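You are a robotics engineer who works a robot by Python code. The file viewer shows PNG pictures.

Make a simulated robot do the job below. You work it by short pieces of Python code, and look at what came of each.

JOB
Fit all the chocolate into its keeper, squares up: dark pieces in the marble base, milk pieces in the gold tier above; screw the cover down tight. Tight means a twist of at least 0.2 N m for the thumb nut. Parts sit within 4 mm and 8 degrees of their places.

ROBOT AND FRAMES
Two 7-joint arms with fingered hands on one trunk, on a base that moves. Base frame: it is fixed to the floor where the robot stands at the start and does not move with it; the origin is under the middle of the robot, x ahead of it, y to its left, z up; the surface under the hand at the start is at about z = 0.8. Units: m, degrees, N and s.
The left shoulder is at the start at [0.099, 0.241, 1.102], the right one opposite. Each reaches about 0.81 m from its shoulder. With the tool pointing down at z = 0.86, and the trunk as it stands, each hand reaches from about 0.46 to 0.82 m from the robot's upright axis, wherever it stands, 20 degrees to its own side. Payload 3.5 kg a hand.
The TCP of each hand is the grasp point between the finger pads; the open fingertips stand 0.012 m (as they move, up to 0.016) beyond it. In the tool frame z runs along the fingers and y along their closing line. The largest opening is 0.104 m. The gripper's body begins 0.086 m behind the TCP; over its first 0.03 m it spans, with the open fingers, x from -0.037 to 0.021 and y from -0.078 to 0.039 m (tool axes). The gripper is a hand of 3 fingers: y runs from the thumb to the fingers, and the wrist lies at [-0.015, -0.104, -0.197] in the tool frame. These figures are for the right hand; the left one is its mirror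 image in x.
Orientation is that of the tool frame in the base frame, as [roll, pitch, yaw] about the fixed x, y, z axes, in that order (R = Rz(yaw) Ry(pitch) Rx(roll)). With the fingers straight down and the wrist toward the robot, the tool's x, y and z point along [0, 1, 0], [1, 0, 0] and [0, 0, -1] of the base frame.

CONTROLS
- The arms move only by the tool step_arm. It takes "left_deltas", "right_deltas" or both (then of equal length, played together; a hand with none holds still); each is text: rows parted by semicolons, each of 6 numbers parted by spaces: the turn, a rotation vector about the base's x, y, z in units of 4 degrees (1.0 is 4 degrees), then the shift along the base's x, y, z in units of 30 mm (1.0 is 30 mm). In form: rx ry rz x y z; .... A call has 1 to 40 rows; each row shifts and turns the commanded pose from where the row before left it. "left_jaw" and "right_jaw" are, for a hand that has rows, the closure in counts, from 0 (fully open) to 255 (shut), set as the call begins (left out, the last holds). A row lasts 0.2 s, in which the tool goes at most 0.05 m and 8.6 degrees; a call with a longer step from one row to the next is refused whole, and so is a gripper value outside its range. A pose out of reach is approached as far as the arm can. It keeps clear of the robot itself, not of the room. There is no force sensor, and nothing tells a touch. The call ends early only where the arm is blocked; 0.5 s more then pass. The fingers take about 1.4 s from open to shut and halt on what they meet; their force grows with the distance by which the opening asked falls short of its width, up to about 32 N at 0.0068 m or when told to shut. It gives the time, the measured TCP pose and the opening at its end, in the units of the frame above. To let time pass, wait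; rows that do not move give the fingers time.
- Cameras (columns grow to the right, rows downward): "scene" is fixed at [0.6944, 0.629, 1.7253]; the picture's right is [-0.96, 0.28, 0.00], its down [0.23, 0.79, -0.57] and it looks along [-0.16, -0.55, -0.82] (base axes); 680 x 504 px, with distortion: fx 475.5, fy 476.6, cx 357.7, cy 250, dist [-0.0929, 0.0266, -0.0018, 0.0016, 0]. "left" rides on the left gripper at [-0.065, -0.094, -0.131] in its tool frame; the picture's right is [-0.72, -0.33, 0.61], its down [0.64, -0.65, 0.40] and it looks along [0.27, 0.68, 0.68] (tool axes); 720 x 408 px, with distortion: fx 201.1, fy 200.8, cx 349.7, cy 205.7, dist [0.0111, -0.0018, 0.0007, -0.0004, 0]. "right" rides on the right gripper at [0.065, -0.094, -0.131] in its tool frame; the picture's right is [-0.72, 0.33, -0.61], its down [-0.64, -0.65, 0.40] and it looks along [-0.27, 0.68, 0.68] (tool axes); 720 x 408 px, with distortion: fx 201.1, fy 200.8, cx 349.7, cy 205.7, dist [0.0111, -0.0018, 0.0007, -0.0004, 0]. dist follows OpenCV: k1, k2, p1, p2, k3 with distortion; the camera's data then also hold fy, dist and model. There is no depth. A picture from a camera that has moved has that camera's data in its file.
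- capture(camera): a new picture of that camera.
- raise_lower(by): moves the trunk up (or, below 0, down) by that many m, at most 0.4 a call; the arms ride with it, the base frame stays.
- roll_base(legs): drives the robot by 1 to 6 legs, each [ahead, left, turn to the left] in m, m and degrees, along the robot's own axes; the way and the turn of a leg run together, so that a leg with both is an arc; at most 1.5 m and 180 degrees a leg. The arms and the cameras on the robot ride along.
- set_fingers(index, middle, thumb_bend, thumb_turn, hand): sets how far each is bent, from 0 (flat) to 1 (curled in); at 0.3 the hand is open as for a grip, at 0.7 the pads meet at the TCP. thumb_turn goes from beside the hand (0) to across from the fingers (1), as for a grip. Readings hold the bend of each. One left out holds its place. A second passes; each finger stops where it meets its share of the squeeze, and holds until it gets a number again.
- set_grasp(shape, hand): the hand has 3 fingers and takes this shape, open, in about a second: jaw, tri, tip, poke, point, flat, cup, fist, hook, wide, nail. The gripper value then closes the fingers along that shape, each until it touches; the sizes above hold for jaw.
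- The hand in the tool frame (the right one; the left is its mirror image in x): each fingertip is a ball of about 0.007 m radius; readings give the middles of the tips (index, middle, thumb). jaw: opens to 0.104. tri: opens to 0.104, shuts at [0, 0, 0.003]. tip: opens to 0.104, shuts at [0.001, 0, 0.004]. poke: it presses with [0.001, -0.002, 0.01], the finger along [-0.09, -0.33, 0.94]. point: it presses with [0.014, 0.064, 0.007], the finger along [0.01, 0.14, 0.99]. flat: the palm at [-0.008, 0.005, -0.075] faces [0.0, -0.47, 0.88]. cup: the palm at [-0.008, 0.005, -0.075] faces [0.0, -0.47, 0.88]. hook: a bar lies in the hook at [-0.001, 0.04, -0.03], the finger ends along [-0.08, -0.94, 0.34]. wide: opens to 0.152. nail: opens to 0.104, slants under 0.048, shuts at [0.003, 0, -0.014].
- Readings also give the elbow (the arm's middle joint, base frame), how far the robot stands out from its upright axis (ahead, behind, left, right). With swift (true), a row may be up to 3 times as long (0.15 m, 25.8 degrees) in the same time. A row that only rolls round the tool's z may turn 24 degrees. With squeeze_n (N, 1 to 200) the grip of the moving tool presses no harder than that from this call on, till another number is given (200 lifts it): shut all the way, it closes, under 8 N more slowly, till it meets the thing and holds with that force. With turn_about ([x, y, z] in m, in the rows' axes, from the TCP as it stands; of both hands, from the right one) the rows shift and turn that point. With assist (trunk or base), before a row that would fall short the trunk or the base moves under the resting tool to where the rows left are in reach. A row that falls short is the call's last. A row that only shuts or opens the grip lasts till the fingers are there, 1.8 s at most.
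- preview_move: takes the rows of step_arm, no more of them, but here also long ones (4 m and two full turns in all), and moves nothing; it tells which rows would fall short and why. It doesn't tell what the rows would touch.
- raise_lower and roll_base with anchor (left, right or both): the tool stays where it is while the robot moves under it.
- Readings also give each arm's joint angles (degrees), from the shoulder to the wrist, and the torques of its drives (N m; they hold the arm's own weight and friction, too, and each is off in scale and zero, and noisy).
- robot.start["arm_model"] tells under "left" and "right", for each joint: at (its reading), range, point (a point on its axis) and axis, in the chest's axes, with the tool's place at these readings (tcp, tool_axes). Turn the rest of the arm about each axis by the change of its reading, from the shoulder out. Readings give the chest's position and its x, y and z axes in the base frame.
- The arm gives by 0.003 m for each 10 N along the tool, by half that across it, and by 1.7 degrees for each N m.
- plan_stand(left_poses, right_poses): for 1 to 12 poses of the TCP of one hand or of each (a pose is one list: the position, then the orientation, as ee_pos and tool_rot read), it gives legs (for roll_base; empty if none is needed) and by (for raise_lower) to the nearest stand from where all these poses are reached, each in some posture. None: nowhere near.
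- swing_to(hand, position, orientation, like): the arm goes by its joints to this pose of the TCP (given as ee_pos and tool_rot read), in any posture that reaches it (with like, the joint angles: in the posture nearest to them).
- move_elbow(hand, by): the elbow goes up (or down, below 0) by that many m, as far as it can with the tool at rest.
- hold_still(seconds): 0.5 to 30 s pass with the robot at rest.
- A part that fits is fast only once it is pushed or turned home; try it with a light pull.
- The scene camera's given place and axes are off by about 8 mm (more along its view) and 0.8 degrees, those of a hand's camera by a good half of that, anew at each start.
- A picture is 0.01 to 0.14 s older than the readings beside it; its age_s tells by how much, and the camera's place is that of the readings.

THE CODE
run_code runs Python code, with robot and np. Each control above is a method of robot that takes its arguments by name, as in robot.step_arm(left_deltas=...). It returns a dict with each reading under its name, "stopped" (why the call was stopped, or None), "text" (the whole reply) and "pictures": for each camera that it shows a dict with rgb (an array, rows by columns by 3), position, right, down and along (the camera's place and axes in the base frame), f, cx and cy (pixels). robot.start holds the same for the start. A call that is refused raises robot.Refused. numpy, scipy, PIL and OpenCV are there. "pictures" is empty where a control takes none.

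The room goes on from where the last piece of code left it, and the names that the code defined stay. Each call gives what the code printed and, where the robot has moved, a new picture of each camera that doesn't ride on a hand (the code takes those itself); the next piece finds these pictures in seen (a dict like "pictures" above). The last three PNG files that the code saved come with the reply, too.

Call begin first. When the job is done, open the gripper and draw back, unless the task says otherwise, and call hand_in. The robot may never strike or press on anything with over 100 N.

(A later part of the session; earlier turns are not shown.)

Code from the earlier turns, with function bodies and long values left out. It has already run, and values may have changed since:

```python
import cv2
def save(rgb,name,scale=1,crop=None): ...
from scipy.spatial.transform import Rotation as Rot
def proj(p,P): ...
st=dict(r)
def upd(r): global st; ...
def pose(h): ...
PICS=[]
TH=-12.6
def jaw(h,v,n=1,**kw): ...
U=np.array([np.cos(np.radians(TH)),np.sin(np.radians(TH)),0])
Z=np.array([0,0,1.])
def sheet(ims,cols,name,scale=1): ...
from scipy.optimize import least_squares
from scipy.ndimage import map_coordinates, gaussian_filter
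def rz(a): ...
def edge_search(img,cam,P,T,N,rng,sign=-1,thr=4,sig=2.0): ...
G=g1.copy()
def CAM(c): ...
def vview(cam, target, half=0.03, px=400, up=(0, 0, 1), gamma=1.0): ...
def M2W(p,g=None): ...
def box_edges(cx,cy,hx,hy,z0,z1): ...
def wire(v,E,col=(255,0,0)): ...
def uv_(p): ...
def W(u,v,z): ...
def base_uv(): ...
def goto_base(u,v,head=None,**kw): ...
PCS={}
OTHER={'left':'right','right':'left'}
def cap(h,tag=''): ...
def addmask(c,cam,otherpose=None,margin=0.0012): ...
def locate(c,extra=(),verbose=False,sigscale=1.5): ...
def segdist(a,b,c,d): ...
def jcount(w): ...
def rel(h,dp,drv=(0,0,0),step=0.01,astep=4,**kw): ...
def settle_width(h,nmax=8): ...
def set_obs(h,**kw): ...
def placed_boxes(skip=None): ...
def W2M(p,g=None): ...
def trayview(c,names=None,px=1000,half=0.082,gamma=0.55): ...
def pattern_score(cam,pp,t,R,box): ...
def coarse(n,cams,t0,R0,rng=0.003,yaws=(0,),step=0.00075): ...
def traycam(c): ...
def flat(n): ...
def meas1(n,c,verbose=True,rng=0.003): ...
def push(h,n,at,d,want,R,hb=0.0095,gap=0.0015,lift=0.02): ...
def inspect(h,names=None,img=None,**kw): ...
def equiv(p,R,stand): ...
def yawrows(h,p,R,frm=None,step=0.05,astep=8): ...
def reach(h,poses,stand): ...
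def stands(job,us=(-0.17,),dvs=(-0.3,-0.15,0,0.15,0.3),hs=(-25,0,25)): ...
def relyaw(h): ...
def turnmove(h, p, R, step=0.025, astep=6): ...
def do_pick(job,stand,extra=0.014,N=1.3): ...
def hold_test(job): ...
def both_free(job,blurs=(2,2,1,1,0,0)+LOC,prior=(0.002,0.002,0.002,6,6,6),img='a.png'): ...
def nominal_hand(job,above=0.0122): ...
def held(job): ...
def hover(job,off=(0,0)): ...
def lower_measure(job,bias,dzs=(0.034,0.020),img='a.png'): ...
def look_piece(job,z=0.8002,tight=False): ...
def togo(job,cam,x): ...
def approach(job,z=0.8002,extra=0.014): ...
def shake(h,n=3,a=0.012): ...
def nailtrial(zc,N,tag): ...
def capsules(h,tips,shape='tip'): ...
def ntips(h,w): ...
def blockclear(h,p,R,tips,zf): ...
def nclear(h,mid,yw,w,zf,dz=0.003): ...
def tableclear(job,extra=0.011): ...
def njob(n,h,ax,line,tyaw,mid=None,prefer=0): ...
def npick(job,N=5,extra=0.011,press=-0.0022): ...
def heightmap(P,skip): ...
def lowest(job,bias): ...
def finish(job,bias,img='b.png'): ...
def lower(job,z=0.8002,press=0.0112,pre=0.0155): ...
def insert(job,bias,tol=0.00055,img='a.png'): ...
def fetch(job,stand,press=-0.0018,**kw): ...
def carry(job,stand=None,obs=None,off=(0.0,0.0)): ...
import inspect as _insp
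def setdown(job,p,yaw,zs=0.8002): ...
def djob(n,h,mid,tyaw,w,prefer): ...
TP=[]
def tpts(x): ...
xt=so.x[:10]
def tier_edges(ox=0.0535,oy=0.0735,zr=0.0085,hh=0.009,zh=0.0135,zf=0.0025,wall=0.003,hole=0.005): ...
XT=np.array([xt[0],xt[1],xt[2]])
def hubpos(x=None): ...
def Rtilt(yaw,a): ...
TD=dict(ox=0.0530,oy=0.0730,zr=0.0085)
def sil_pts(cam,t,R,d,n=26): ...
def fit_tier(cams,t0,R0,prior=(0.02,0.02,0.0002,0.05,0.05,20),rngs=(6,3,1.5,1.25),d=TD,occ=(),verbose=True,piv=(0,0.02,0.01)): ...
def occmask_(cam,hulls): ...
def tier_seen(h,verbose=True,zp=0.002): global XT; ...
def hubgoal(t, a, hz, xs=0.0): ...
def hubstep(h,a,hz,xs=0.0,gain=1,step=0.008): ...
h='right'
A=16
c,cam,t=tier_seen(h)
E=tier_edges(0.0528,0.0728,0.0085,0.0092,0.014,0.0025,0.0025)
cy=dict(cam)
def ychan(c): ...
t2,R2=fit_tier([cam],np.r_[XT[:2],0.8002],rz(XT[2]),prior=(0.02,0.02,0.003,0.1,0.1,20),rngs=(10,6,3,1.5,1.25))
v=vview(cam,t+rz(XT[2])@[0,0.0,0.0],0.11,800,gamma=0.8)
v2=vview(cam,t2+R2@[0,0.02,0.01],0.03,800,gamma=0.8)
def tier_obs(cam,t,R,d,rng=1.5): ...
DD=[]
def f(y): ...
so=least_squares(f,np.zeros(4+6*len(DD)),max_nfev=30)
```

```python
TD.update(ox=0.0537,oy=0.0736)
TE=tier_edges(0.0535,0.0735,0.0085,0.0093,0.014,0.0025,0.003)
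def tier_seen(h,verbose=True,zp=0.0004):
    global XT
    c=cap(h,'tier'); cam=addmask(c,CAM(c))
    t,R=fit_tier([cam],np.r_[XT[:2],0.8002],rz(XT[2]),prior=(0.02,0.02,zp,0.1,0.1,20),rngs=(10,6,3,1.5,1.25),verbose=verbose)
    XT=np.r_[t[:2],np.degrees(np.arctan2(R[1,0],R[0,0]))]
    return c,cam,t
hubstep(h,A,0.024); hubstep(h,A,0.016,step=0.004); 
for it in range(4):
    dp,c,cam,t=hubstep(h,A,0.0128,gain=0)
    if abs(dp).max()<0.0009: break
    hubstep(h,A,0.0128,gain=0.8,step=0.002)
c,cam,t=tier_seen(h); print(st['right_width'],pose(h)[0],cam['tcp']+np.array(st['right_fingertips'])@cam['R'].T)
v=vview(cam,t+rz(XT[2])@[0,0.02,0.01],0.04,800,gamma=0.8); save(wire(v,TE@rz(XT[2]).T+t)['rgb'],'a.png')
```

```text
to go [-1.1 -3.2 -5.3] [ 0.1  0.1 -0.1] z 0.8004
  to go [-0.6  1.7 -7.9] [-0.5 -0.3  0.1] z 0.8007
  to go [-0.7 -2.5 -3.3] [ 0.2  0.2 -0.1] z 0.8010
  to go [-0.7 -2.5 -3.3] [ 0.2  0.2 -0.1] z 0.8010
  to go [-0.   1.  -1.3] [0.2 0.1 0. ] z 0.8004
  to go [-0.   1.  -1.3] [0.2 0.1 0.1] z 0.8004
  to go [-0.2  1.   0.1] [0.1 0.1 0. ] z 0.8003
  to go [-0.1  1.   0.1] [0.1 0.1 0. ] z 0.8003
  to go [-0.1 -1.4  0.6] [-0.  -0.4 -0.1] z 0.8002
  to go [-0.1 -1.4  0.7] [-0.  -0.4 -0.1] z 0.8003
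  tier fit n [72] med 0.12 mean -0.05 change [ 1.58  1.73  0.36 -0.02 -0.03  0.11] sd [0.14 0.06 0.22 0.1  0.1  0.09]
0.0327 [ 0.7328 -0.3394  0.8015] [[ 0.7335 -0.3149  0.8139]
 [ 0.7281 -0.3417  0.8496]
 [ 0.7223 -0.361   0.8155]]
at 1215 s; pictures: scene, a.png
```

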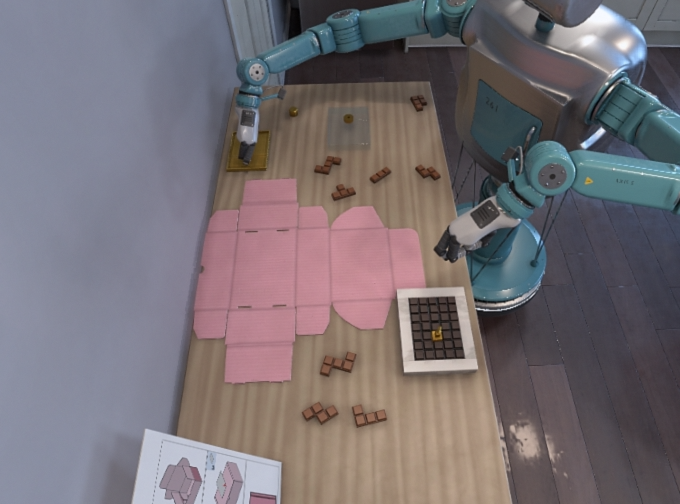

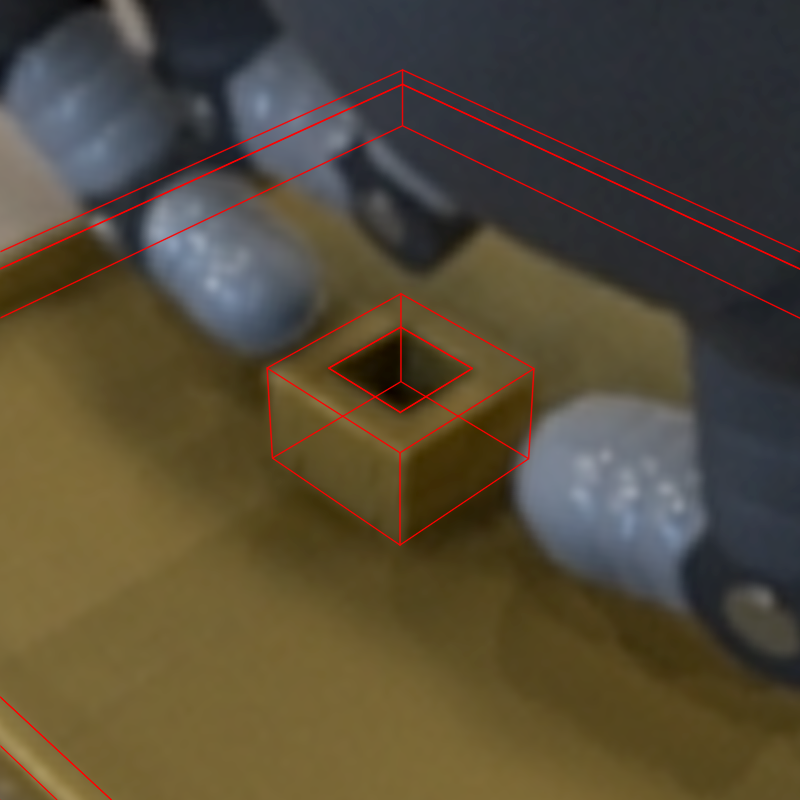

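```python
rel(h,[0,0,-0.0026],step=0.0015); c,cam,t=tier_seen(h); print(cam['tcp']+np.array(st['right_fingertips'])@cam['R'].T)
jaw(h,255,squeeze_n=14); upd(robot.hold_still(seconds=0.8)); print(settle_width(h)); c0,cam0,t0=tier_seen(h)
TJ=dict(h=h,th=cam0['R'].T@(t0-cam0['tcp']),Rh=cam0['R'].T@rz(XT[2]))
def tier_inhand(verbose=True,keep=True):
    h=TJ['h']; c=cap(h,'tier'); cam=addmask(c,CAM(c)); t0=cam['tcp']+cam['R']@TJ['th']; R0=cam['R']@TJ['Rh']
    t,R=fit_tier([cam],t0,R0,prior=(0.002,0.002,0.002,6,6,4),rngs=(10,6,3,1.5,1.25),verbose=verbose)
    if keep: TJ['th']=cam['R'].T@(t-cam['tcp']); TJ['Rh']=cam['R'].T@R
    cs=np.array([[a*0.0535,b*0.0735,0] for a in(1,-1) for b in(1,-1)])@R.T+t
    if verbose: print('  corners z',np.round((cs[:,2]-0.8002)*1e3,1),'w',st[h+'_width'])
    return c,cam,t,R
rel(h,[0,0,0.004],step=0.002); tier_inhand()
rel(h,[0,0,0.004],step=0.002); c,cam,t,R=tier_inhand()
v=vview(cam,t+R@[0,0.0,0.0],0.11,800,gamma=0.8); v2=vview(cam,t+R@[0,0.02,0.01],0.04,800,gamma=0.8); sheet([wire(v,TE@R.T+t)['rgb'],wire(v2,TE@R.T+t)['rgb']],2,'a.png')
```

```text
tier fit n [72] med 0.09 mean -0.02 change [-0.4  -0.94  0.35 -0.02 -0.03  0.  ] sd [0.14 0.06 0.22 0.1  0.1  0.09]
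[[ 0.733  -0.3158  0.8116]
 [ 0.7276 -0.3426  0.8472]
 [ 0.7218 -0.3618  0.8132]]
0.0135
  tier fit n [72] med 0.09 mean -0.07 change [-0.63 -2.71  0.92 -0.04 -0.05 -0.1 ] sd [0.13 0.06 0.19 0.09 0.09 0.09]
  tier fit n [72] med 0.11 mean 0.00 change [-0.36 -0.02 -0.2   0.48 -0.2  -1.36] sd [0.18 0.08 0.21 0.37 0.42 0.11]
  corners z [3.2 2.3 2.9 2. ] w 0.0129
  tier fit n [71] med 0.08 mean 0.01 change [-0.14  0.98 -0.32  0.01 -0.27  0.08] sd [0.22 0.08 0.23 0.41 0.44 0.11]
  corners z [8.3 7.1 7.4 6.1] w 0.0129
at 1220 s; pictures: scene, a.png
```

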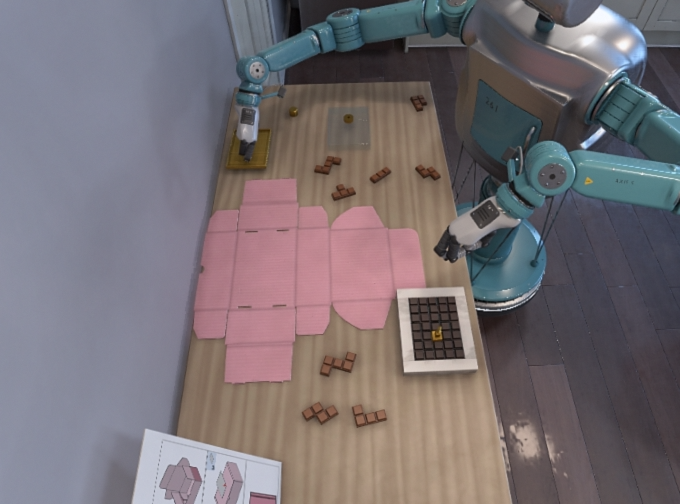

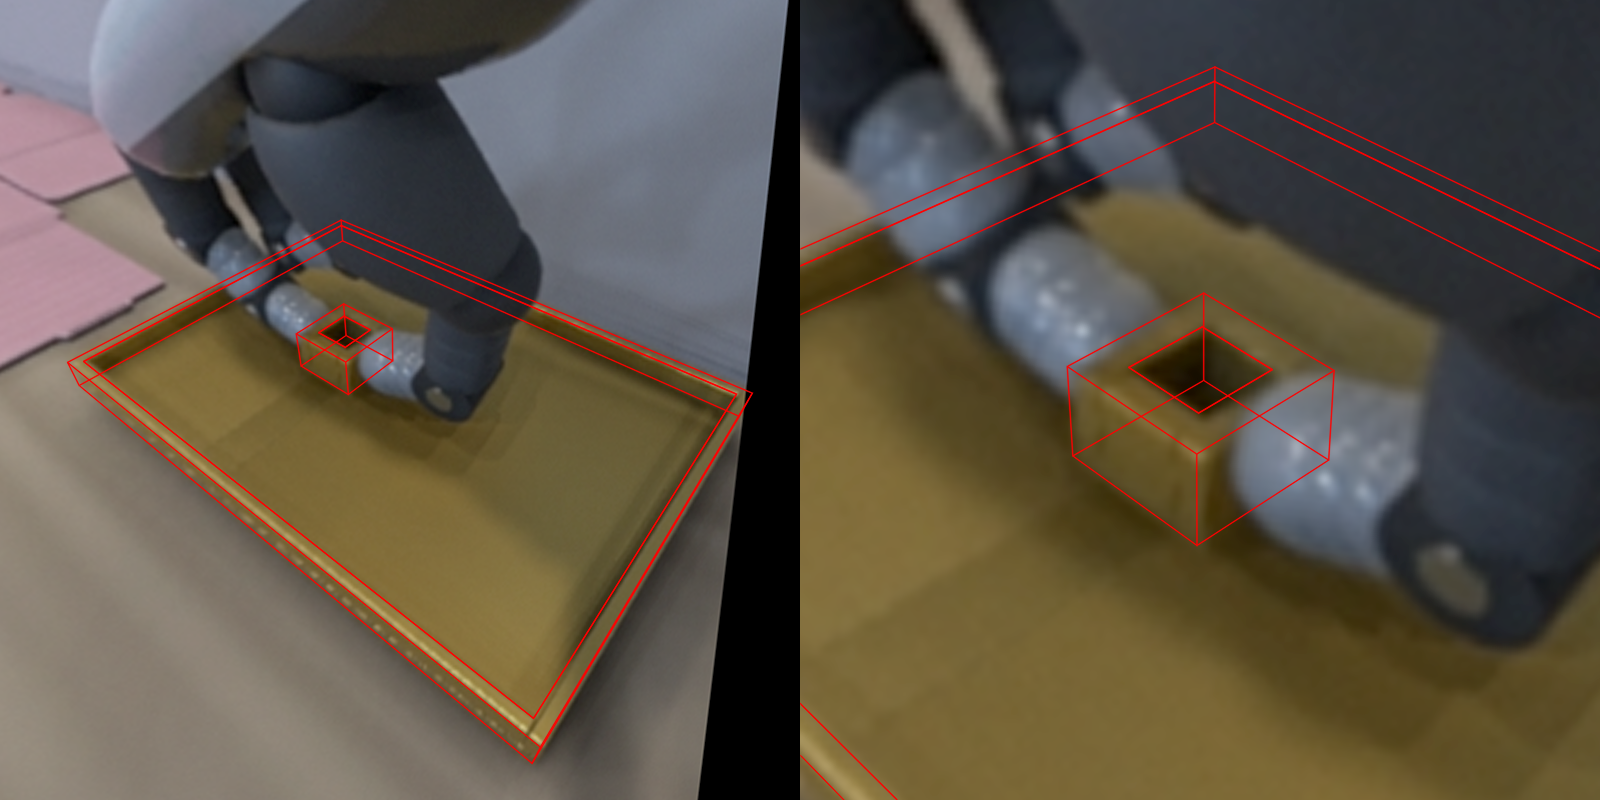

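```python
def hubclear(a,xs,w=0.013):
    R=Rtilt(0,a); p=np.array([-xs,0.02,0.8315+0.0115])-R@[0.0027,0,-0.014]; out=[]
    for ww in(w,0.030):
        best=9
        for A_,B_,r in capsules('right',ntips('right',ww+0.0055))[1:]:
            if r==0.0085 and A_[1]<-0.005: continue
            best=min(best,segdist(R@A_+p,R@B_+p,np.array([0,0.02,0.85]),np.array([0,0.02,0.869]))-r-0.003)
        out.append(round(best*1e3,1))
    return out
for a in(16,0,-5,-10,-15,-20): print(a,[hubclear(a,xs) for xs in(0,-0.002,-0.004)])
print(st['right_fingertips'])
b=base_uv()
for du in(-0.09,-0.10,-0.11):
    ph=hubpos()+du*U
    print(du,[(a,'ok' if reach('right',[(ph+0.03*Z,Rtilt(XT[2],a)),(ph,Rtilt(XT[2],a))],(b[0],b[1],st['robot x, y, heading'][2]-TH))[0] else '-') for a in(0,-5,-10,-15)])
for n in('mZ2','mT'):
    x=PCS[n]['x']; C=np.array([[i*0.02+a,j*0.02+b_,0] for i,j in PCS[n]['cells'] for a in(-.01,.01) for b_ in(-.01,.01)])@rz(x[2]).T+np.r_[x[:2],0]; Q=np.array([uv_(q) for q in C]); print(n,Q.min(0),Q.max(0))
```

```text
16 [[np.float64(-5.3), np.float64(-5.3)], [np.float64(-3.4), np.float64(-3.4)], [np.float64(-1.6), np.float64(-1.6)]]
0 [[np.float64(1.4), np.float64(1.4)], [np.float64(3.3), np.float64(3.3)], [np.float64(5.3), np.float64(5.3)]]
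-5 [[np.float64(3.0), np.float64(3.0)], [np.float64(5.0), np.float64(5.0)], [np.float64(5.5), np.float64(7.0)]]
-10 [[np.float64(4.6), np.float64(4.6)], [np.float64(5.2), np.float64(6.6)], [np.float64(5.6), np.float64(8.6)]]
-15 [[np.float64(5.0), np.float64(6.1)], [np.float64(5.2), np.float64(8.0)], [np.float64(5.6), np.float64(10.0)]]
-20 [[np.float64(5.0), np.float64(7.4)], [np.float64(5.2), np.float64(9.4)], [np.float64(5.6), np.float64(11.4)]]
[[0.0042, 0.0132, -0.0136], [-0.0095, -0.003, -0.0592], [0.0028, -0.0154, -0.0153]]
-0.09 [(0, 'ok'), (-5, 'ok'), (-10, 'ok'), (-15, 'ok')]
-0.1 [(0, 'ok'), (-5, 'ok'), (-10, 'ok'), (-15, 'ok')]
-0.11 [(0, 'ok'), (-5, 'ok'), (-10, 'ok'), (-15, 'ok')]
mZ2 [ 0.5299 -0.1515] [ 0.605  -0.0882]
mT [ 0.4975 -0.0484] [0.5608 0.002 ]
at 1220 s; pictures: scene
```

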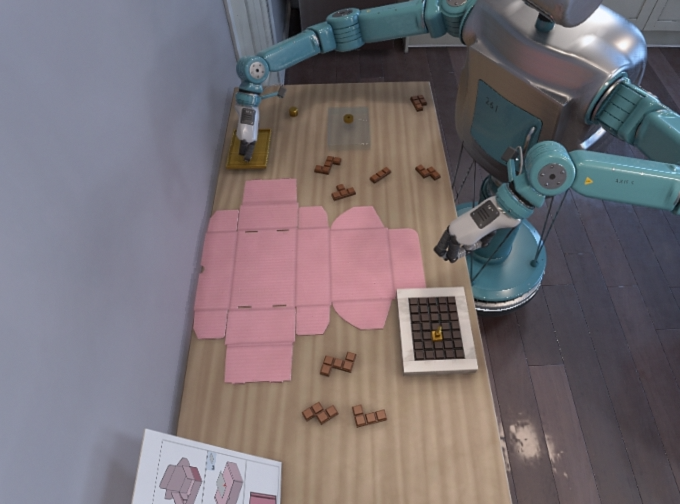

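```python
rel(h,-0.10*U,step=0.008); c,cam,t,R=tier_inhand()
cs=np.array([[a*0.0535,b*0.0735,0] for a in(1,-1) for b in(1,-1)])@R.T+t
rel(h,[0,0,0.8002-cs[:,2].mean()],step=0.002); c,cam,t,R=tier_inhand(keep=False)
jaw(h,jcount(0.031)); upd(robot.hold_still(seconds=0.5)); XT=np.r_[t[:2],np.degrees(np.arctan2(R[1,0],R[0,0]))]
rel(h,[0,0,0.016],step=0.004)
A=-10
hubstep(h,A,0.03,-0.002); hubstep(h,A,0.02,-0.002); hubstep(h,A,0.014,-0.002,step=0.004)
for it in range(5):
    dp,c,cam,t=hubstep(h,A,0.0114,-0.002,gain=0)
    e=rz(XT[2]).T@dp
    if abs(e[0])<0.0009 and abs(e[1])<0.002 and abs(e[2])<0.0007: break
    hubstep(h,A,0.0114,-0.002,gain=0.8,step=0.002)
c,cam,t=tier_seen(h); print(st['right_width'],pose(h)[0],cam['tcp']+np.array(st['right_fingertips'])@cam['R'].T)
v=vview(cam,t+rz(XT[2])@[0,0.02,0.01],0.04,800,gamma=0.8); save(wire(v,TE@rz(XT[2]).T+t)['rgb'],'a.png')
```

```text
tier fit n [71] med 0.09 mean 0.00 change [ 0.08 -1.    0.58 -0.76 -0.33  1.02] sd [0.21 0.07 0.21 0.38 0.4  0.11]
  corners z [ 9.3 10.1  7.8  8.6] w 0.0125
  tier fit n [71] med 0.10 mean -0.01 change [ 0.3   0.    0.16 -0.19  1.04  0.  ] sd [0.2  0.07 0.22 0.37 0.38 0.11]
  corners z [0.2 1.4 0.6 1.9] w 0.0128
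  to go [-3.8 -0.5  2.8] [ 6.4 25.4 -0.2] z 0.8008
  to go [ -3.5   2.4 -10.2] [-0.5 -0.2 -0.1] z 0.8007
  to go [-0.4 -1.3 -6. ] [0.2 0.  0.2] z 0.8006
  to go [ 0.8 -0.7 -1.5] [0.1 0.  0.2] z 0.8008
  to go [ 0.8 -0.7 -1.5] [0.1 0.  0.2] z 0.8008
  to go [ 0.9  0.4 -1.1] [0.1 0.  0.2] z 0.8006
  to go [ 0.9  0.4 -1.1] [0.1 0.  0.2] z 0.8006
  to go [-0.4  1.5  0.1] [ 0.1  0.1 -0.3] z 0.8010
  tier fit n [67] med 0.13 mean -0.11 change [ 0.01 -0.    0.82 -0.02 -0.02 -0.01] sd [0.12 0.07 0.27 0.1  0.1  0.11]
0.0313 [ 0.6284 -0.3166  0.7973] [[ 0.6354 -0.2928  0.8118]
 [ 0.6448 -0.3228  0.8427]
 [ 0.6249 -0.3397  0.8133]]
at 1233 s; pictures: scene, a.png
```

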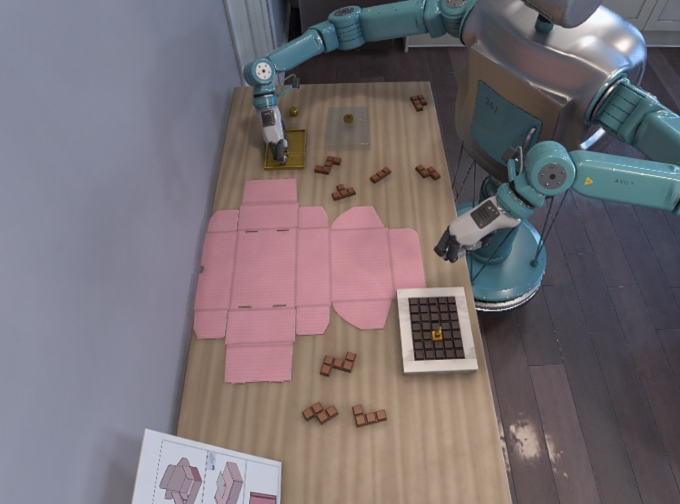

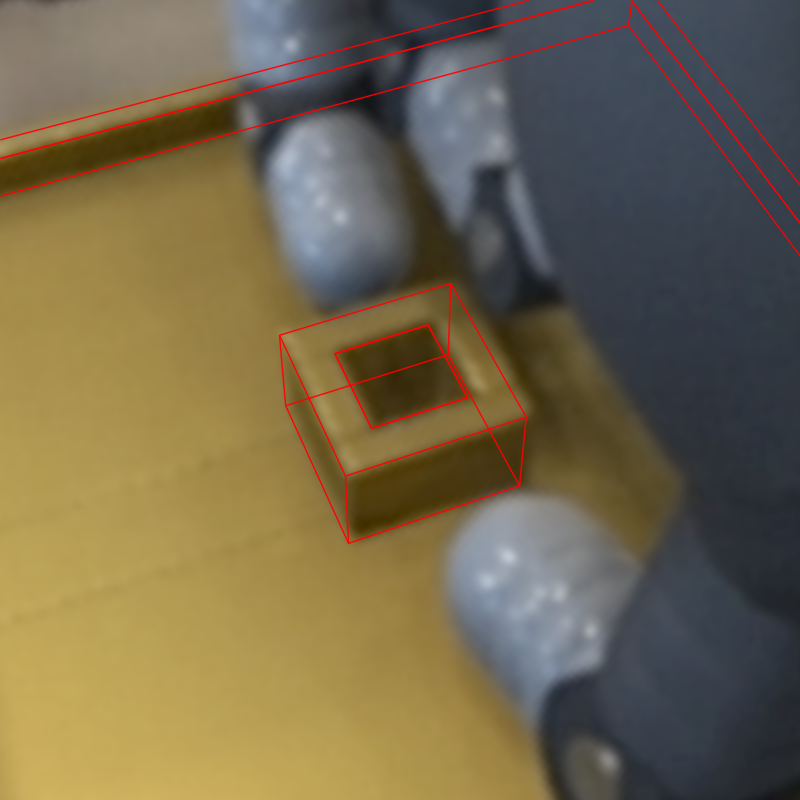

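```python
jaw(h,255,squeeze_n=14); upd(robot.hold_still(seconds=0.8)); print(settle_width(h)); c0,cam0,t0=tier_seen(h)
TJ=dict(h=h,th=cam0['R'].T@(t0-cam0['tcp']),Rh=cam0['R'].T@rz(XT[2]))
rel(h,[0,0,0.008],step=0.002); tier_inhand(); shake(h,2,0.008); upd(robot.hold_still(seconds=3)); c,cam,t,R=tier_inhand()
def tier_to(t,yaw,step=0.012):
    R=rz(yaw)@TJ['Rh'].T; turnmove(TJ['h'],np.array(t)-R@TJ['th'],R,step=step,astep=4)
    if st[TJ['h']+'_width']<0.009: raise RuntimeError('lost')
if st['right_width']>0.009:
    tier_to([t[0],t[1],0.85],XT[2],0.008); tier_to(W(0.55,-0.08,0.85),XT[2]); tier_inhand()
    goto_base(-0.10,-0.1,TH); tier_inhand()
    b=base_uv(); tier_to(W(b[0]+0.58,b[1]-0.10,0.85),G[3]); c,cam,t,R=tier_inhand()
print(st['right_fingertips'],TJ['th'],np.round(Rot.from_matrix(TJ['Rh']).as_euler('xyz',degrees=True),1))
```

```text
0.0137
  tier fit n [64] med 0.14 mean -0.10 change [-0.16 -1.5   0.56  0.   -0.    0.19] sd [0.11 0.08 0.25 0.1  0.1  0.11]
  tier fit n [65] med 0.11 mean -0.03 change [-0.13 -0.2   1.72  0.42 -1.73 -0.97] sd [0.24 0.08 0.21 0.59 1.07 0.13]
  corners z [11.6 10.6  8.4  7.4] w 0.0136
  tier fit n [65] med 0.12 mean 0.00 change [ 0.02 -0.    0.02 -0.03 -0.05 -0.23] sd [0.23 0.08 0.2  0.58 1.   0.12]
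  corners z [12.3 10.5  9.2  7.5] w 0.0138
  tier fit n [68] med 0.09 mean -0.02 change [ 0.17  0.41 -1.55 -0.34  1.04  0.08] sd [0.21 0.13 0.2  0.6  0.94 0.12]
  corners z [45.8 46.7 47.9 48.9] w 0.0138
base [-0.0659 -0.0801] -13.6
  tier fit n [67] med 0.12 mean -0.01 change [ 0.61 -0.26  0.19 -0.23  0.54 -0.23] sd [0.2  0.12 0.19 0.58 0.91 0.12]
  corners z [44.9 46.4 48.1 49.6] w 0.0138
  tier fit n [66] med 0.12 mean -0.02 change [-0.53  0.2   0.2   1.08 -0.38 -0.55] sd [0.24 0.08 0.2  0.58 1.   0.12]
  corners z [52.3 49.2 51.2 48.1] w 0.0139
[[0.0027, 0.0138, -0.0143], [-0.0093, -0.0031, -0.0581], [0.0035, -0.0157, -0.0155]] [ 0.004  -0.0207 -0.0023] [-178.6   10.4 -177.9]
at 1251 s; pictures: scene
```

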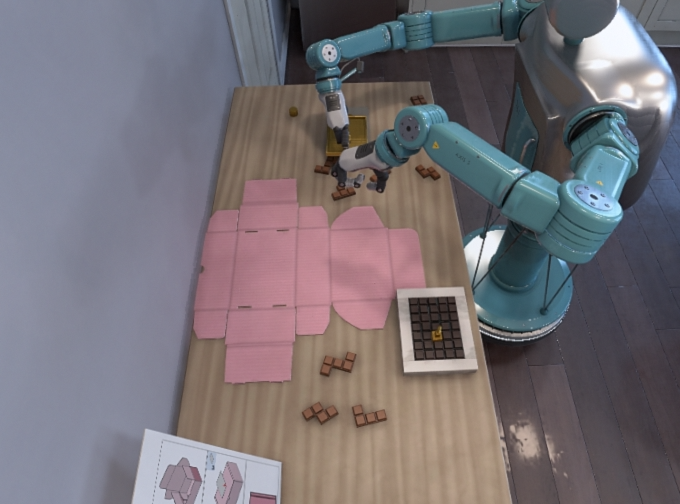

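```python
tier_to(W(b[0]+0.58,b[1]-0.10,0.893),G[3])
goto_base(-0.165,0.41); 
set_obs('left',du=-0.10,dv=0.17,dz=0.15,yaw=22,lean=12)
tier_to(M2W([0,0,0.888]),G[3])
def tier_hull(t,R): return np.array([[a*0.0545,b*0.0745,z] for a in(1,-1) for b in(1,-1) for z in(0,0.009)])@R.T+t
def tier_state(obs=True,a=1.0,verbose=True,prior=(0.0015,0.0015,0.0015,3,3,3)):
    h=TJ['h']; c1=cap(h,'tier'); cam=CAM(c1); t0=cam['tcp']+cam['R']@TJ['th']; R0=cam['R']@TJ['Rh']; ex=[tier_hull(t0,R0)]+placed_boxes()
    locate(c1,ex,verbose); cam=addmask(c1,CAM(c1)); t0=cam['tcp']+cam['R']@TJ['th']; R0=cam['R']@TJ['Rh']; cams=[cam]; t,R=t0,R0
    if obs:
        c2=cap(OTHER[h],'tier'); locate(c2,ex,verbose); cams.append(addmask(c2,CAM(c2),(cam['tcp'],cam['R'])))
        t,R=fit_tier(cams,t0,R0,prior=prior,rngs=(5,3,1.5,1.25),verbose=verbose)
        if a:
            TJ['th']=(1-a)*TJ['th']+a*cam['R'].T@(t-cam['tcp']); TJ['Rh']=Rot.from_matrix([TJ['Rh'],cam['R'].T@R]).mean([1-a,a]).as_matrix()
    TJ['cam']=cam; TJ['cams']=cams
    e=W2M(t+R@[0,0.02,0])-[0,0.02,0]; an=Rot.from_matrix(rz(G[3]).T@R).as_rotvec(degrees=True)
    if verbose: print('  hole at',np.round(e*1e3,2),np.round(an,2),'w',st[h+'_width'])
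    return t,R,e,an
POSTE=np.vstack([box_edges(0,0.02,0.009,0.009,0.82,0.8315),box_edges(0,0.02,0.0046,0.0046,0.8315,0.8445),box_edges(0,0.02,0.0021,0.0021,0.8445,0.872)])
def tier_show(t,R,half=0.1,name='a.png',px=700):
    ims=[]
    for hf,q in((half,[0,0,0]),(0.025,[0,0.02,0.014])):
        for cam in TJ['cams']:
            v=vview(cam,t+R@q,hf,px,gamma=0.8); wire(v,TE@R.T+t); wire(v,M2W(np.vstack([box_edges(0,0,G[4],G[5],G[2],G[2]),POSTE[-12:]]).reshape(-1,3)).reshape(-1,2,3),(0,255,0)); ims.append(v['rgb'])
    sheet(ims,2,name)
t,R,e,an=tier_state(); tier_show(t,R)
```

```text
base [-0.1709  0.4093] -12.9
left at [0.5035 0.4606 0.9156] err mm [-2.5  0.8 -1.8] deg [-0.19  0.25  0.1 ]
left at [0.5083 0.461  0.8695] err mm [2.3 1.2 2.1] deg [ 0.19 -0.25  0.1 ]
right loc n 48 med 0.05 nz [ 1.08  0.56 -0.24] [ 0.01 -0.02  0.06] sd [0.2  0.13 0.73]
left loc n 62 med 0.05 nz [ 0.88  0.37 -0.13] [ 0.01 -0.02  0.09] sd [0.15 0.15 0.29]
  tier fit n [67, 39] med 0.19 mean -0.09 change [ 0.6  -0.27 -1.39  0.73 -2.15  2.29] sd [0.08 0.08 0.16 0.17 0.22 0.1 ]
  hole at [  2.54  -1.49 887.17] [ 0.82 -2.3   2.31] w 0.0139
at 1261 s; pictures: scene, a.png
```

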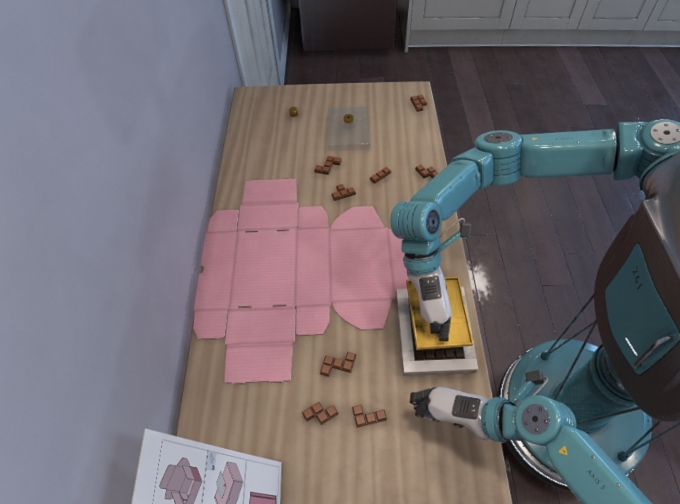

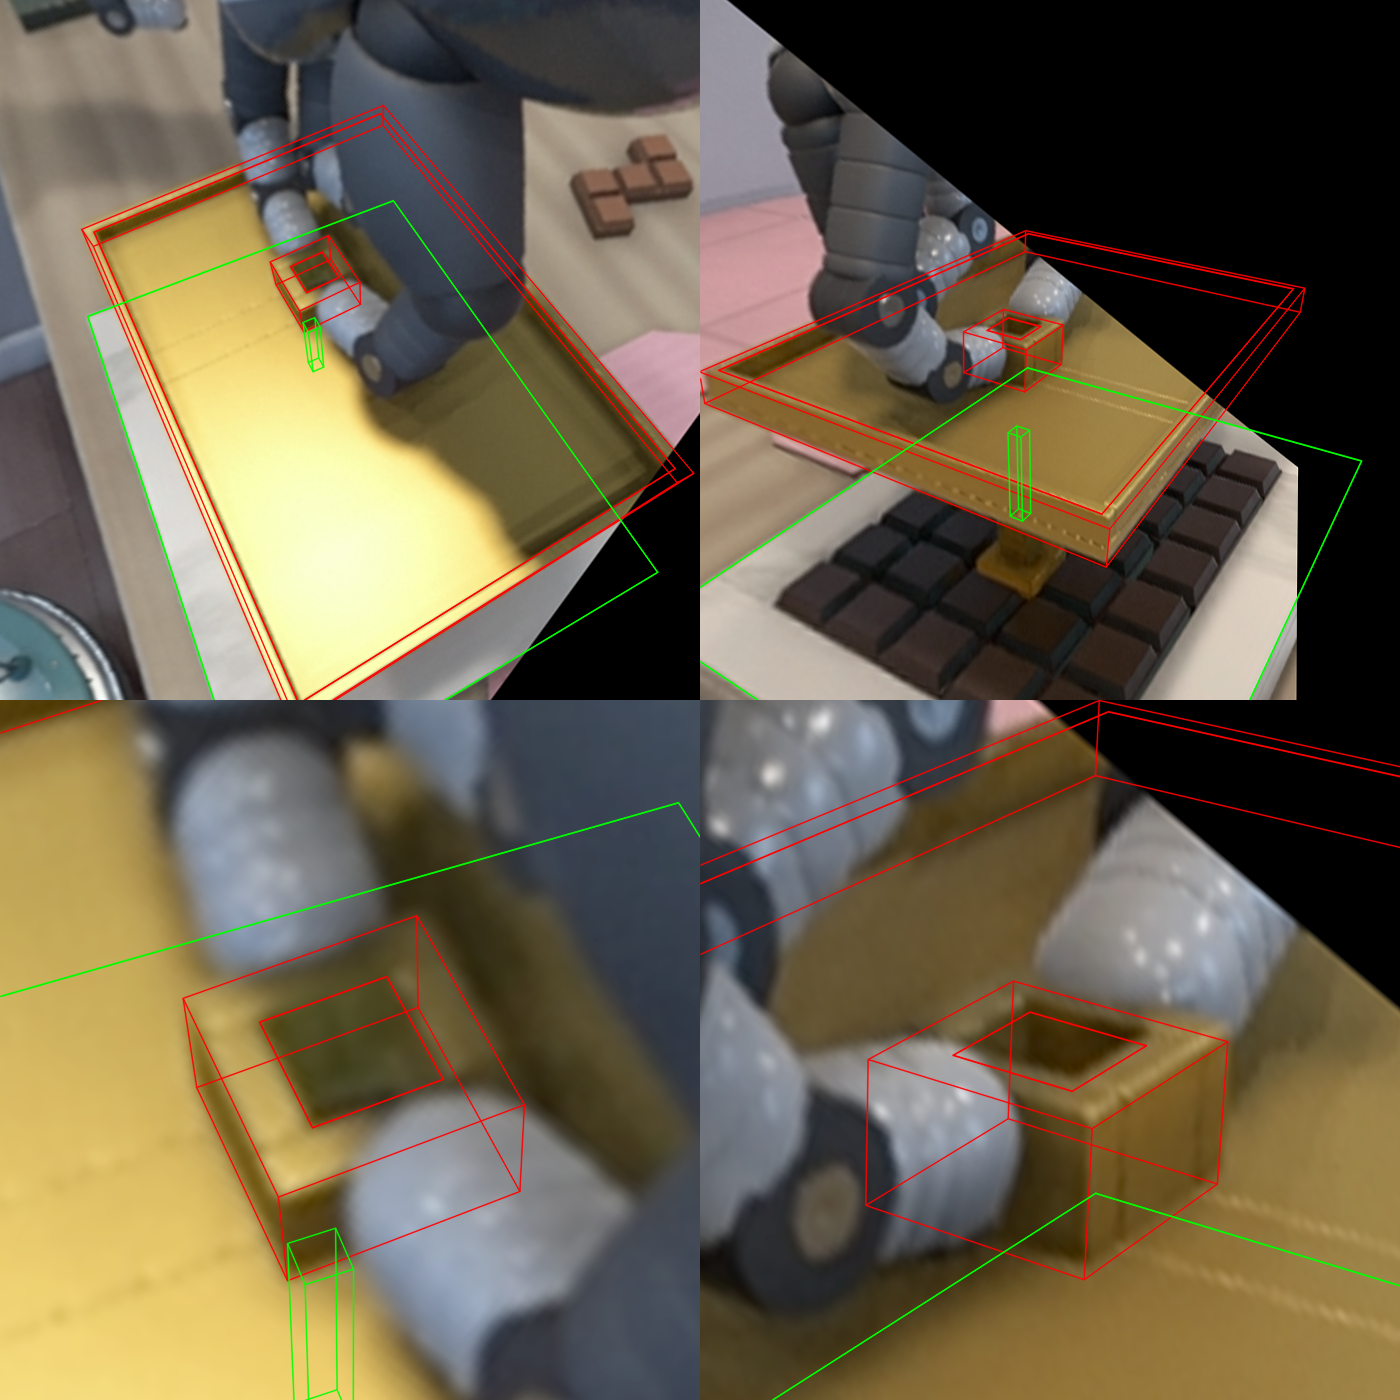

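```python
def tier_step(z,gain=1.0,step=0.004,off=(0,0),rg=1.0):
    cam=TJ['cam']; R=rz(G[3])@TJ['Rh'].T; p=M2W([off[0],off[1],z])-R@TJ['th']
    return rel(TJ['h'],(p-cam['tcp'])*gain,Rot.from_matrix(R@cam['R'].T).as_rotvec(degrees=True)*gain*rg,step=step)
tier_step(0.878); t,R,e,an=tier_state(a=0.7)
for it in range(4):
    if abs(e[:2]).max()<0.0007: break
    tier_step(0.877,0.8); t,R,e,an=tier_state(a=0.5)
rel(h,[0,0,-0.010],step=0.002); t,R,e,an=tier_state(a=0.5)
if abs(e[:2]).max()<0.0016 and abs(an[:2]).max()<1.5:
    tier_step(0.858,step=0.003); t,R,e,an=tier_state(a=0.5)
    tier_step(0.850,step=0.003); t,R,e,an=tier_state(a=0.5)
tier_show(t,R)
```

```text
right loc n 44 med 0.04 nz [ 1.27  0.39 -0.3 ] [ 0.01 -0.02  0.04] sd [0.2  0.13 0.73]
left loc n 57 med 0.06 nz [ 0.89  0.38 -0.13] [-0.01 -0.01  0.09] sd [0.15 0.18 0.3 ]
  tier fit n [67, 42] med 0.23 mean -0.05 change [-0.01  0.06  0.04 -0.61  0.16 -1.01] sd [0.09 0.07 0.16 0.18 0.2  0.1 ]
  hole at [ -0.72   0.13 876.37] [-0.84  0.2  -0.96] w 0.0139
right loc n 44 med 0.03 nz [ 1.1   0.58 -0.28] [ 0.01 -0.02  0.04] sd [0.2  0.13 0.73]
left loc n 57 med 0.05 nz [ 0.88  0.38 -0.12] [-0.   -0.01  0.1 ] sd [0.15 0.17 0.3 ]
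  tier fit n [67, 40] med 0.22 mean -0.06 change [-0.07  0.02 -0.12 -0.22 -0.08 -0.27] sd [0.09 0.07 0.15 0.17 0.21 0.1 ]
  hole at [  0.19   1.16 877.27] [-0.33  0.09 -0.4 ] w 0.0139
right loc n 45 med 0.04 nz [ 0.75  1.08 -0.23] [ 0.02 -0.01  0.04] sd [0.2  0.13 0.73]
left loc n 56 med 0.04 nz [ 0.89  0.44 -0.09] [-0.01 -0.01  0.09] sd [0.15 0.17 0.3 ]
  tier fit n [67, 41] med 0.20 mean -0.05 change [-0.07  0.01 -0.19 -0.08 -0.07 -0.13] sd [0.09 0.07 0.16 0.17 0.22 0.1 ]
  hole at [  0.3    0.19 876.96] [-0.3   0.   -0.42] w 0.0139
right loc n 45 med 0.07 nz [ 1.38  0.57 -0.28] [ 0.01 -0.02  0.05] sd [0.16 0.12 0.51]
left loc n 54 med 0.04 nz [ 0.89  0.37 -0.07] [-0.01 -0.01  0.09] sd [0.15 0.18 0.31]
  tier fit n [65, 41] med 0.22 mean -0.09 change [-0.11 -0.04 -0.15 -0.13 -0.26 -0.05] sd [0.1  0.07 0.18 0.2  0.23 0.11]
  hole at [  1.66  -0.86 867.44] [-0.4  -0.17 -0.41] w 0.0139
at 1265 s; pictures: scene, a.png
```

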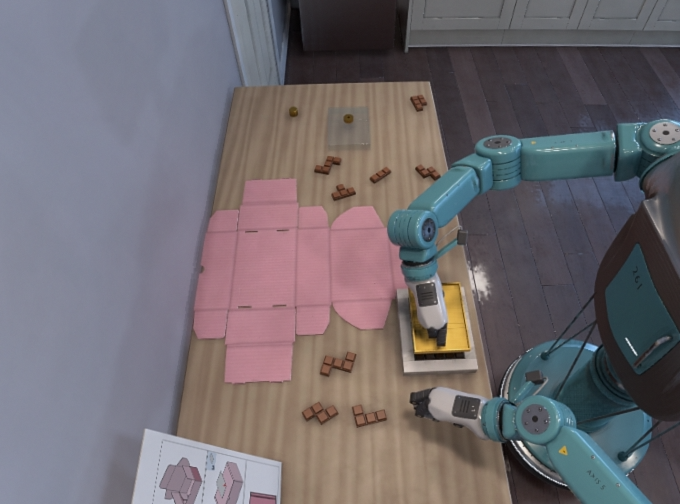

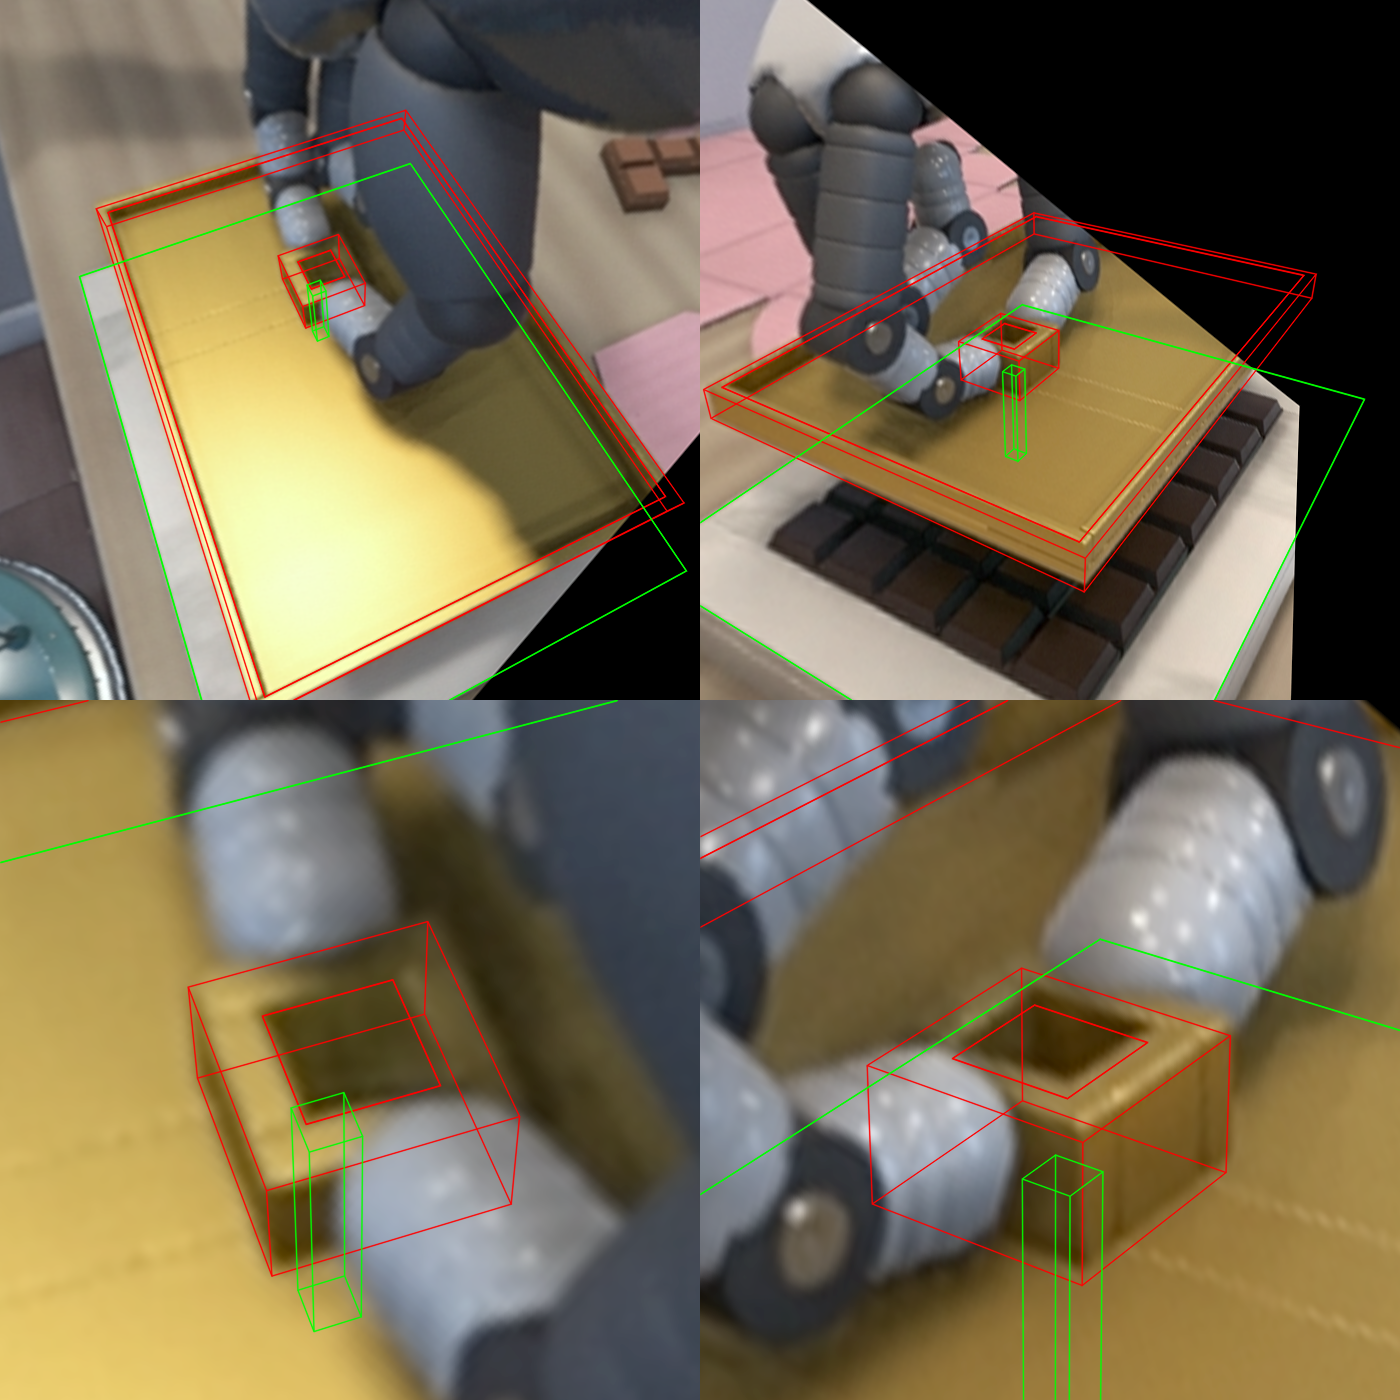

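```python
tier_step(0.860,step=0.003); t,R,e,an=tier_state(a=0.5,verbose=False); print(np.round(e*1e3,2),np.round(an,1))
tier_step(0.852,step=0.003); t,R,e,an=tier_state(a=0.5,verbose=False); print(np.round(e*1e3,2),np.round(an,1))
for it in range(5):
    tier_step(0.847,0.8,step=0.002); t,R,e,an=tier_state(a=0.5,verbose=False); print(np.round(e*1e3,2),np.round(an,1),st['right_width'])
    if abs(e[:2]).max()<0.0004: break
tier_show(t,R)
```

```text
[ -0.17  -0.05 860.1 ] [-0.1 -0.2  0.1]
[ -1.51  -0.24 852.04] [-0.8  1.2 -4. ]
[ -1.58   0.03 846.92] [-1.   1.2 -2.6] 0.0135
[  0.08  -0.24 847.16] [-0.3  0.1 -1.6] 0.0135
at 1268 s; pictures: scene, a.png
```

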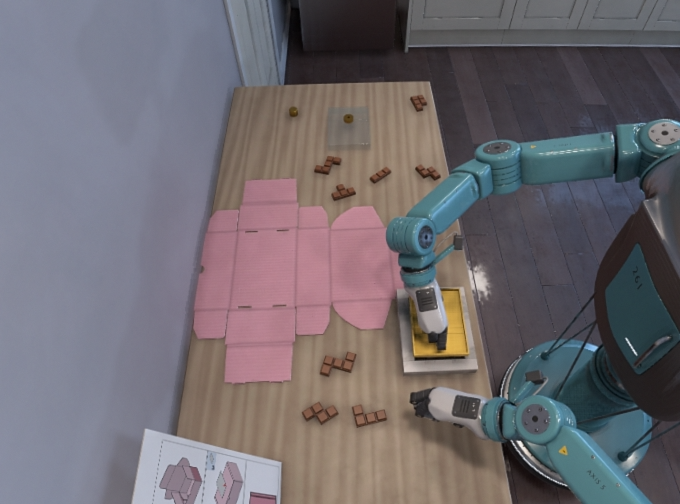

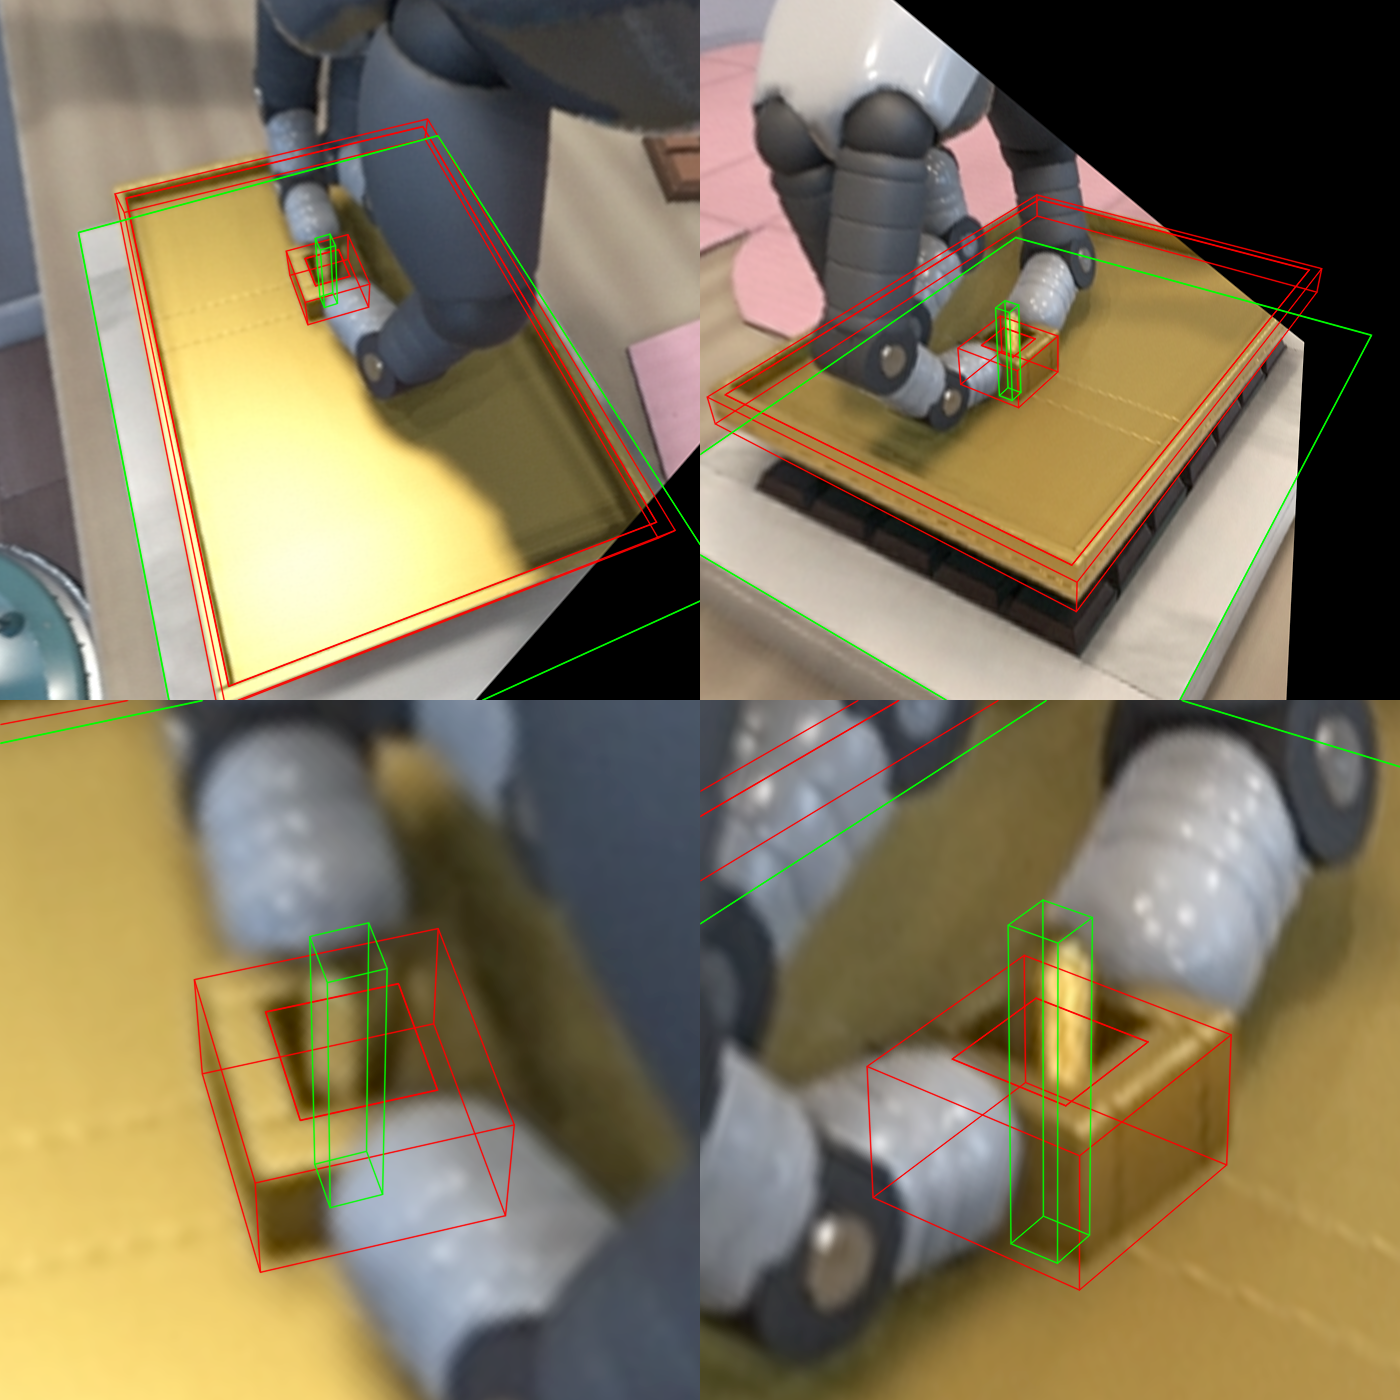

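```python
def ylin(c):
    a=np.asarray(c['rgb'],float); return (a[...,0]+a[...,1])/2-a[...,2]
def edge_outer(img,cam,P,T,N,rng,thr=5):
    uv=proj(cam,P); tv=proj(cam,P+T*1e-3)-uv; nv=proj(cam,P+N*1e-3)-uv
    tv/=np.linalg.norm(tv,axis=1,keepdims=True)+1e-12; n=np.c_[-tv[:,1],tv[:,0]]; n*=np.sign((n*nv).sum(1))[:,None]
    s=np.arange(-rng-1,rng+1.01,0.25); prof=0
    for k in(-2,-1,0,1,2):
        q=uv[:,None,:]+k*tv[:,None,:]+s[None,:,None]*n[:,None,:]; prof=prof+map_coordinates(img,[q[...,1],q[...,0]],order=3,mode='nearest')/5
    gr=-(prof[:,4:]-prof[:,:-4]); s2=s[2:-2]; d=np.zeros(len(P)); ok=np.zeros(len(P),bool); bb=np.zeros(len(P))
    for i,g in enumerate(gr):
        lm=[j for j in range(1,len(g)-1) if g[j]>=g[j-1] and g[j]>g[j+1] and g[j]>max(thr,0.35*g.max())]
        if lm:
            j=lm[-1]; a,b,c=g[j-1:j+2]; d[i]=s2[j]+0.25*np.clip(0.5*(a-c)/(a-2*b+c-1e-9),-1,1); ok[i]=True; bb[i]=b
    return uv+d[:,None]*n,n,ok,bb
src=_insp.getsource(fit_tier).replace('ychan(c)','ylin(c)').replace('edge_search(','edge_outer(').replace('thr=6','thr=5')
fit_tier_old=fit_tier; exec(src)
for cc in TP: fit_tier([addmask(cc,CAM(cc))],np.r_[xt[:2],0.8002],rz(xt[2]),prior=(0.02,0.02,0.003,0.1,0.1,20),rngs=(5,3,2,1.5))
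t,R=fit_tier(TJ['cams'],t,R,prior=(0.003,0.003,0.003,4,4,4),rngs=(6,4,3,2,1.5))
print(np.round((W2M(t+R@[0,0.02,0])-[0,0.02,0])*1e3,2),np.round(Rot.from_matrix(rz(G[3]).T@R).as_rotvec(degrees=True),2)); tier_show(t,R)
```

```text
tier fit n [104] med 0.13 mean -0.04 change [ 0.5   0.46  0.74 -0.01 -0.04 -0.1 ] sd [0.23 0.16 0.31 0.1  0.09 0.16]
  tier fit n [94] med 0.09 mean 0.02 change [ 0.35  0.55  0.38  0.01  0.01 -0.03] sd [0.38 0.16 0.45 0.1  0.1  0.22]
  tier fit n [73] med 0.14 mean 0.01 change [-0.3  -0.51  0.13 -0.01 -0.01 -0.19] sd [0.34 0.34 0.52 0.1  0.1  0.2 ]
  tier fit n [85] med 0.27 mean -0.08 change [-1.09  0.48  1.13 -0.05 -0.05 -0.14] sd [0.48 0.57 0.53 0.1  0.1  0.27]
  tier fit n [104] med 0.22 mean -0.05 change [ 1.03  1.14  0.6  -0.01 -0.07  0.11] sd [0.39 0.16 0.21 0.09 0.09 0.23]
  tier fit n [81] med 0.11 mean -0.02 change [-1.13  1.57 -0.28  0.   -0.03 -0.14] sd [0.27 0.16 0.32 0.1  0.1  0.19]
  tier fit n [68, 59] med 0.14 mean 0.02 change [0.28 0.18 1.35 1.37 0.17 0.1 ] sd [0.08 0.07 0.15 0.16 0.19 0.09]
[  0.35   0.18 848.52] [ 1.08  0.24 -1.48]
at 1268 s; pictures: a.png
```

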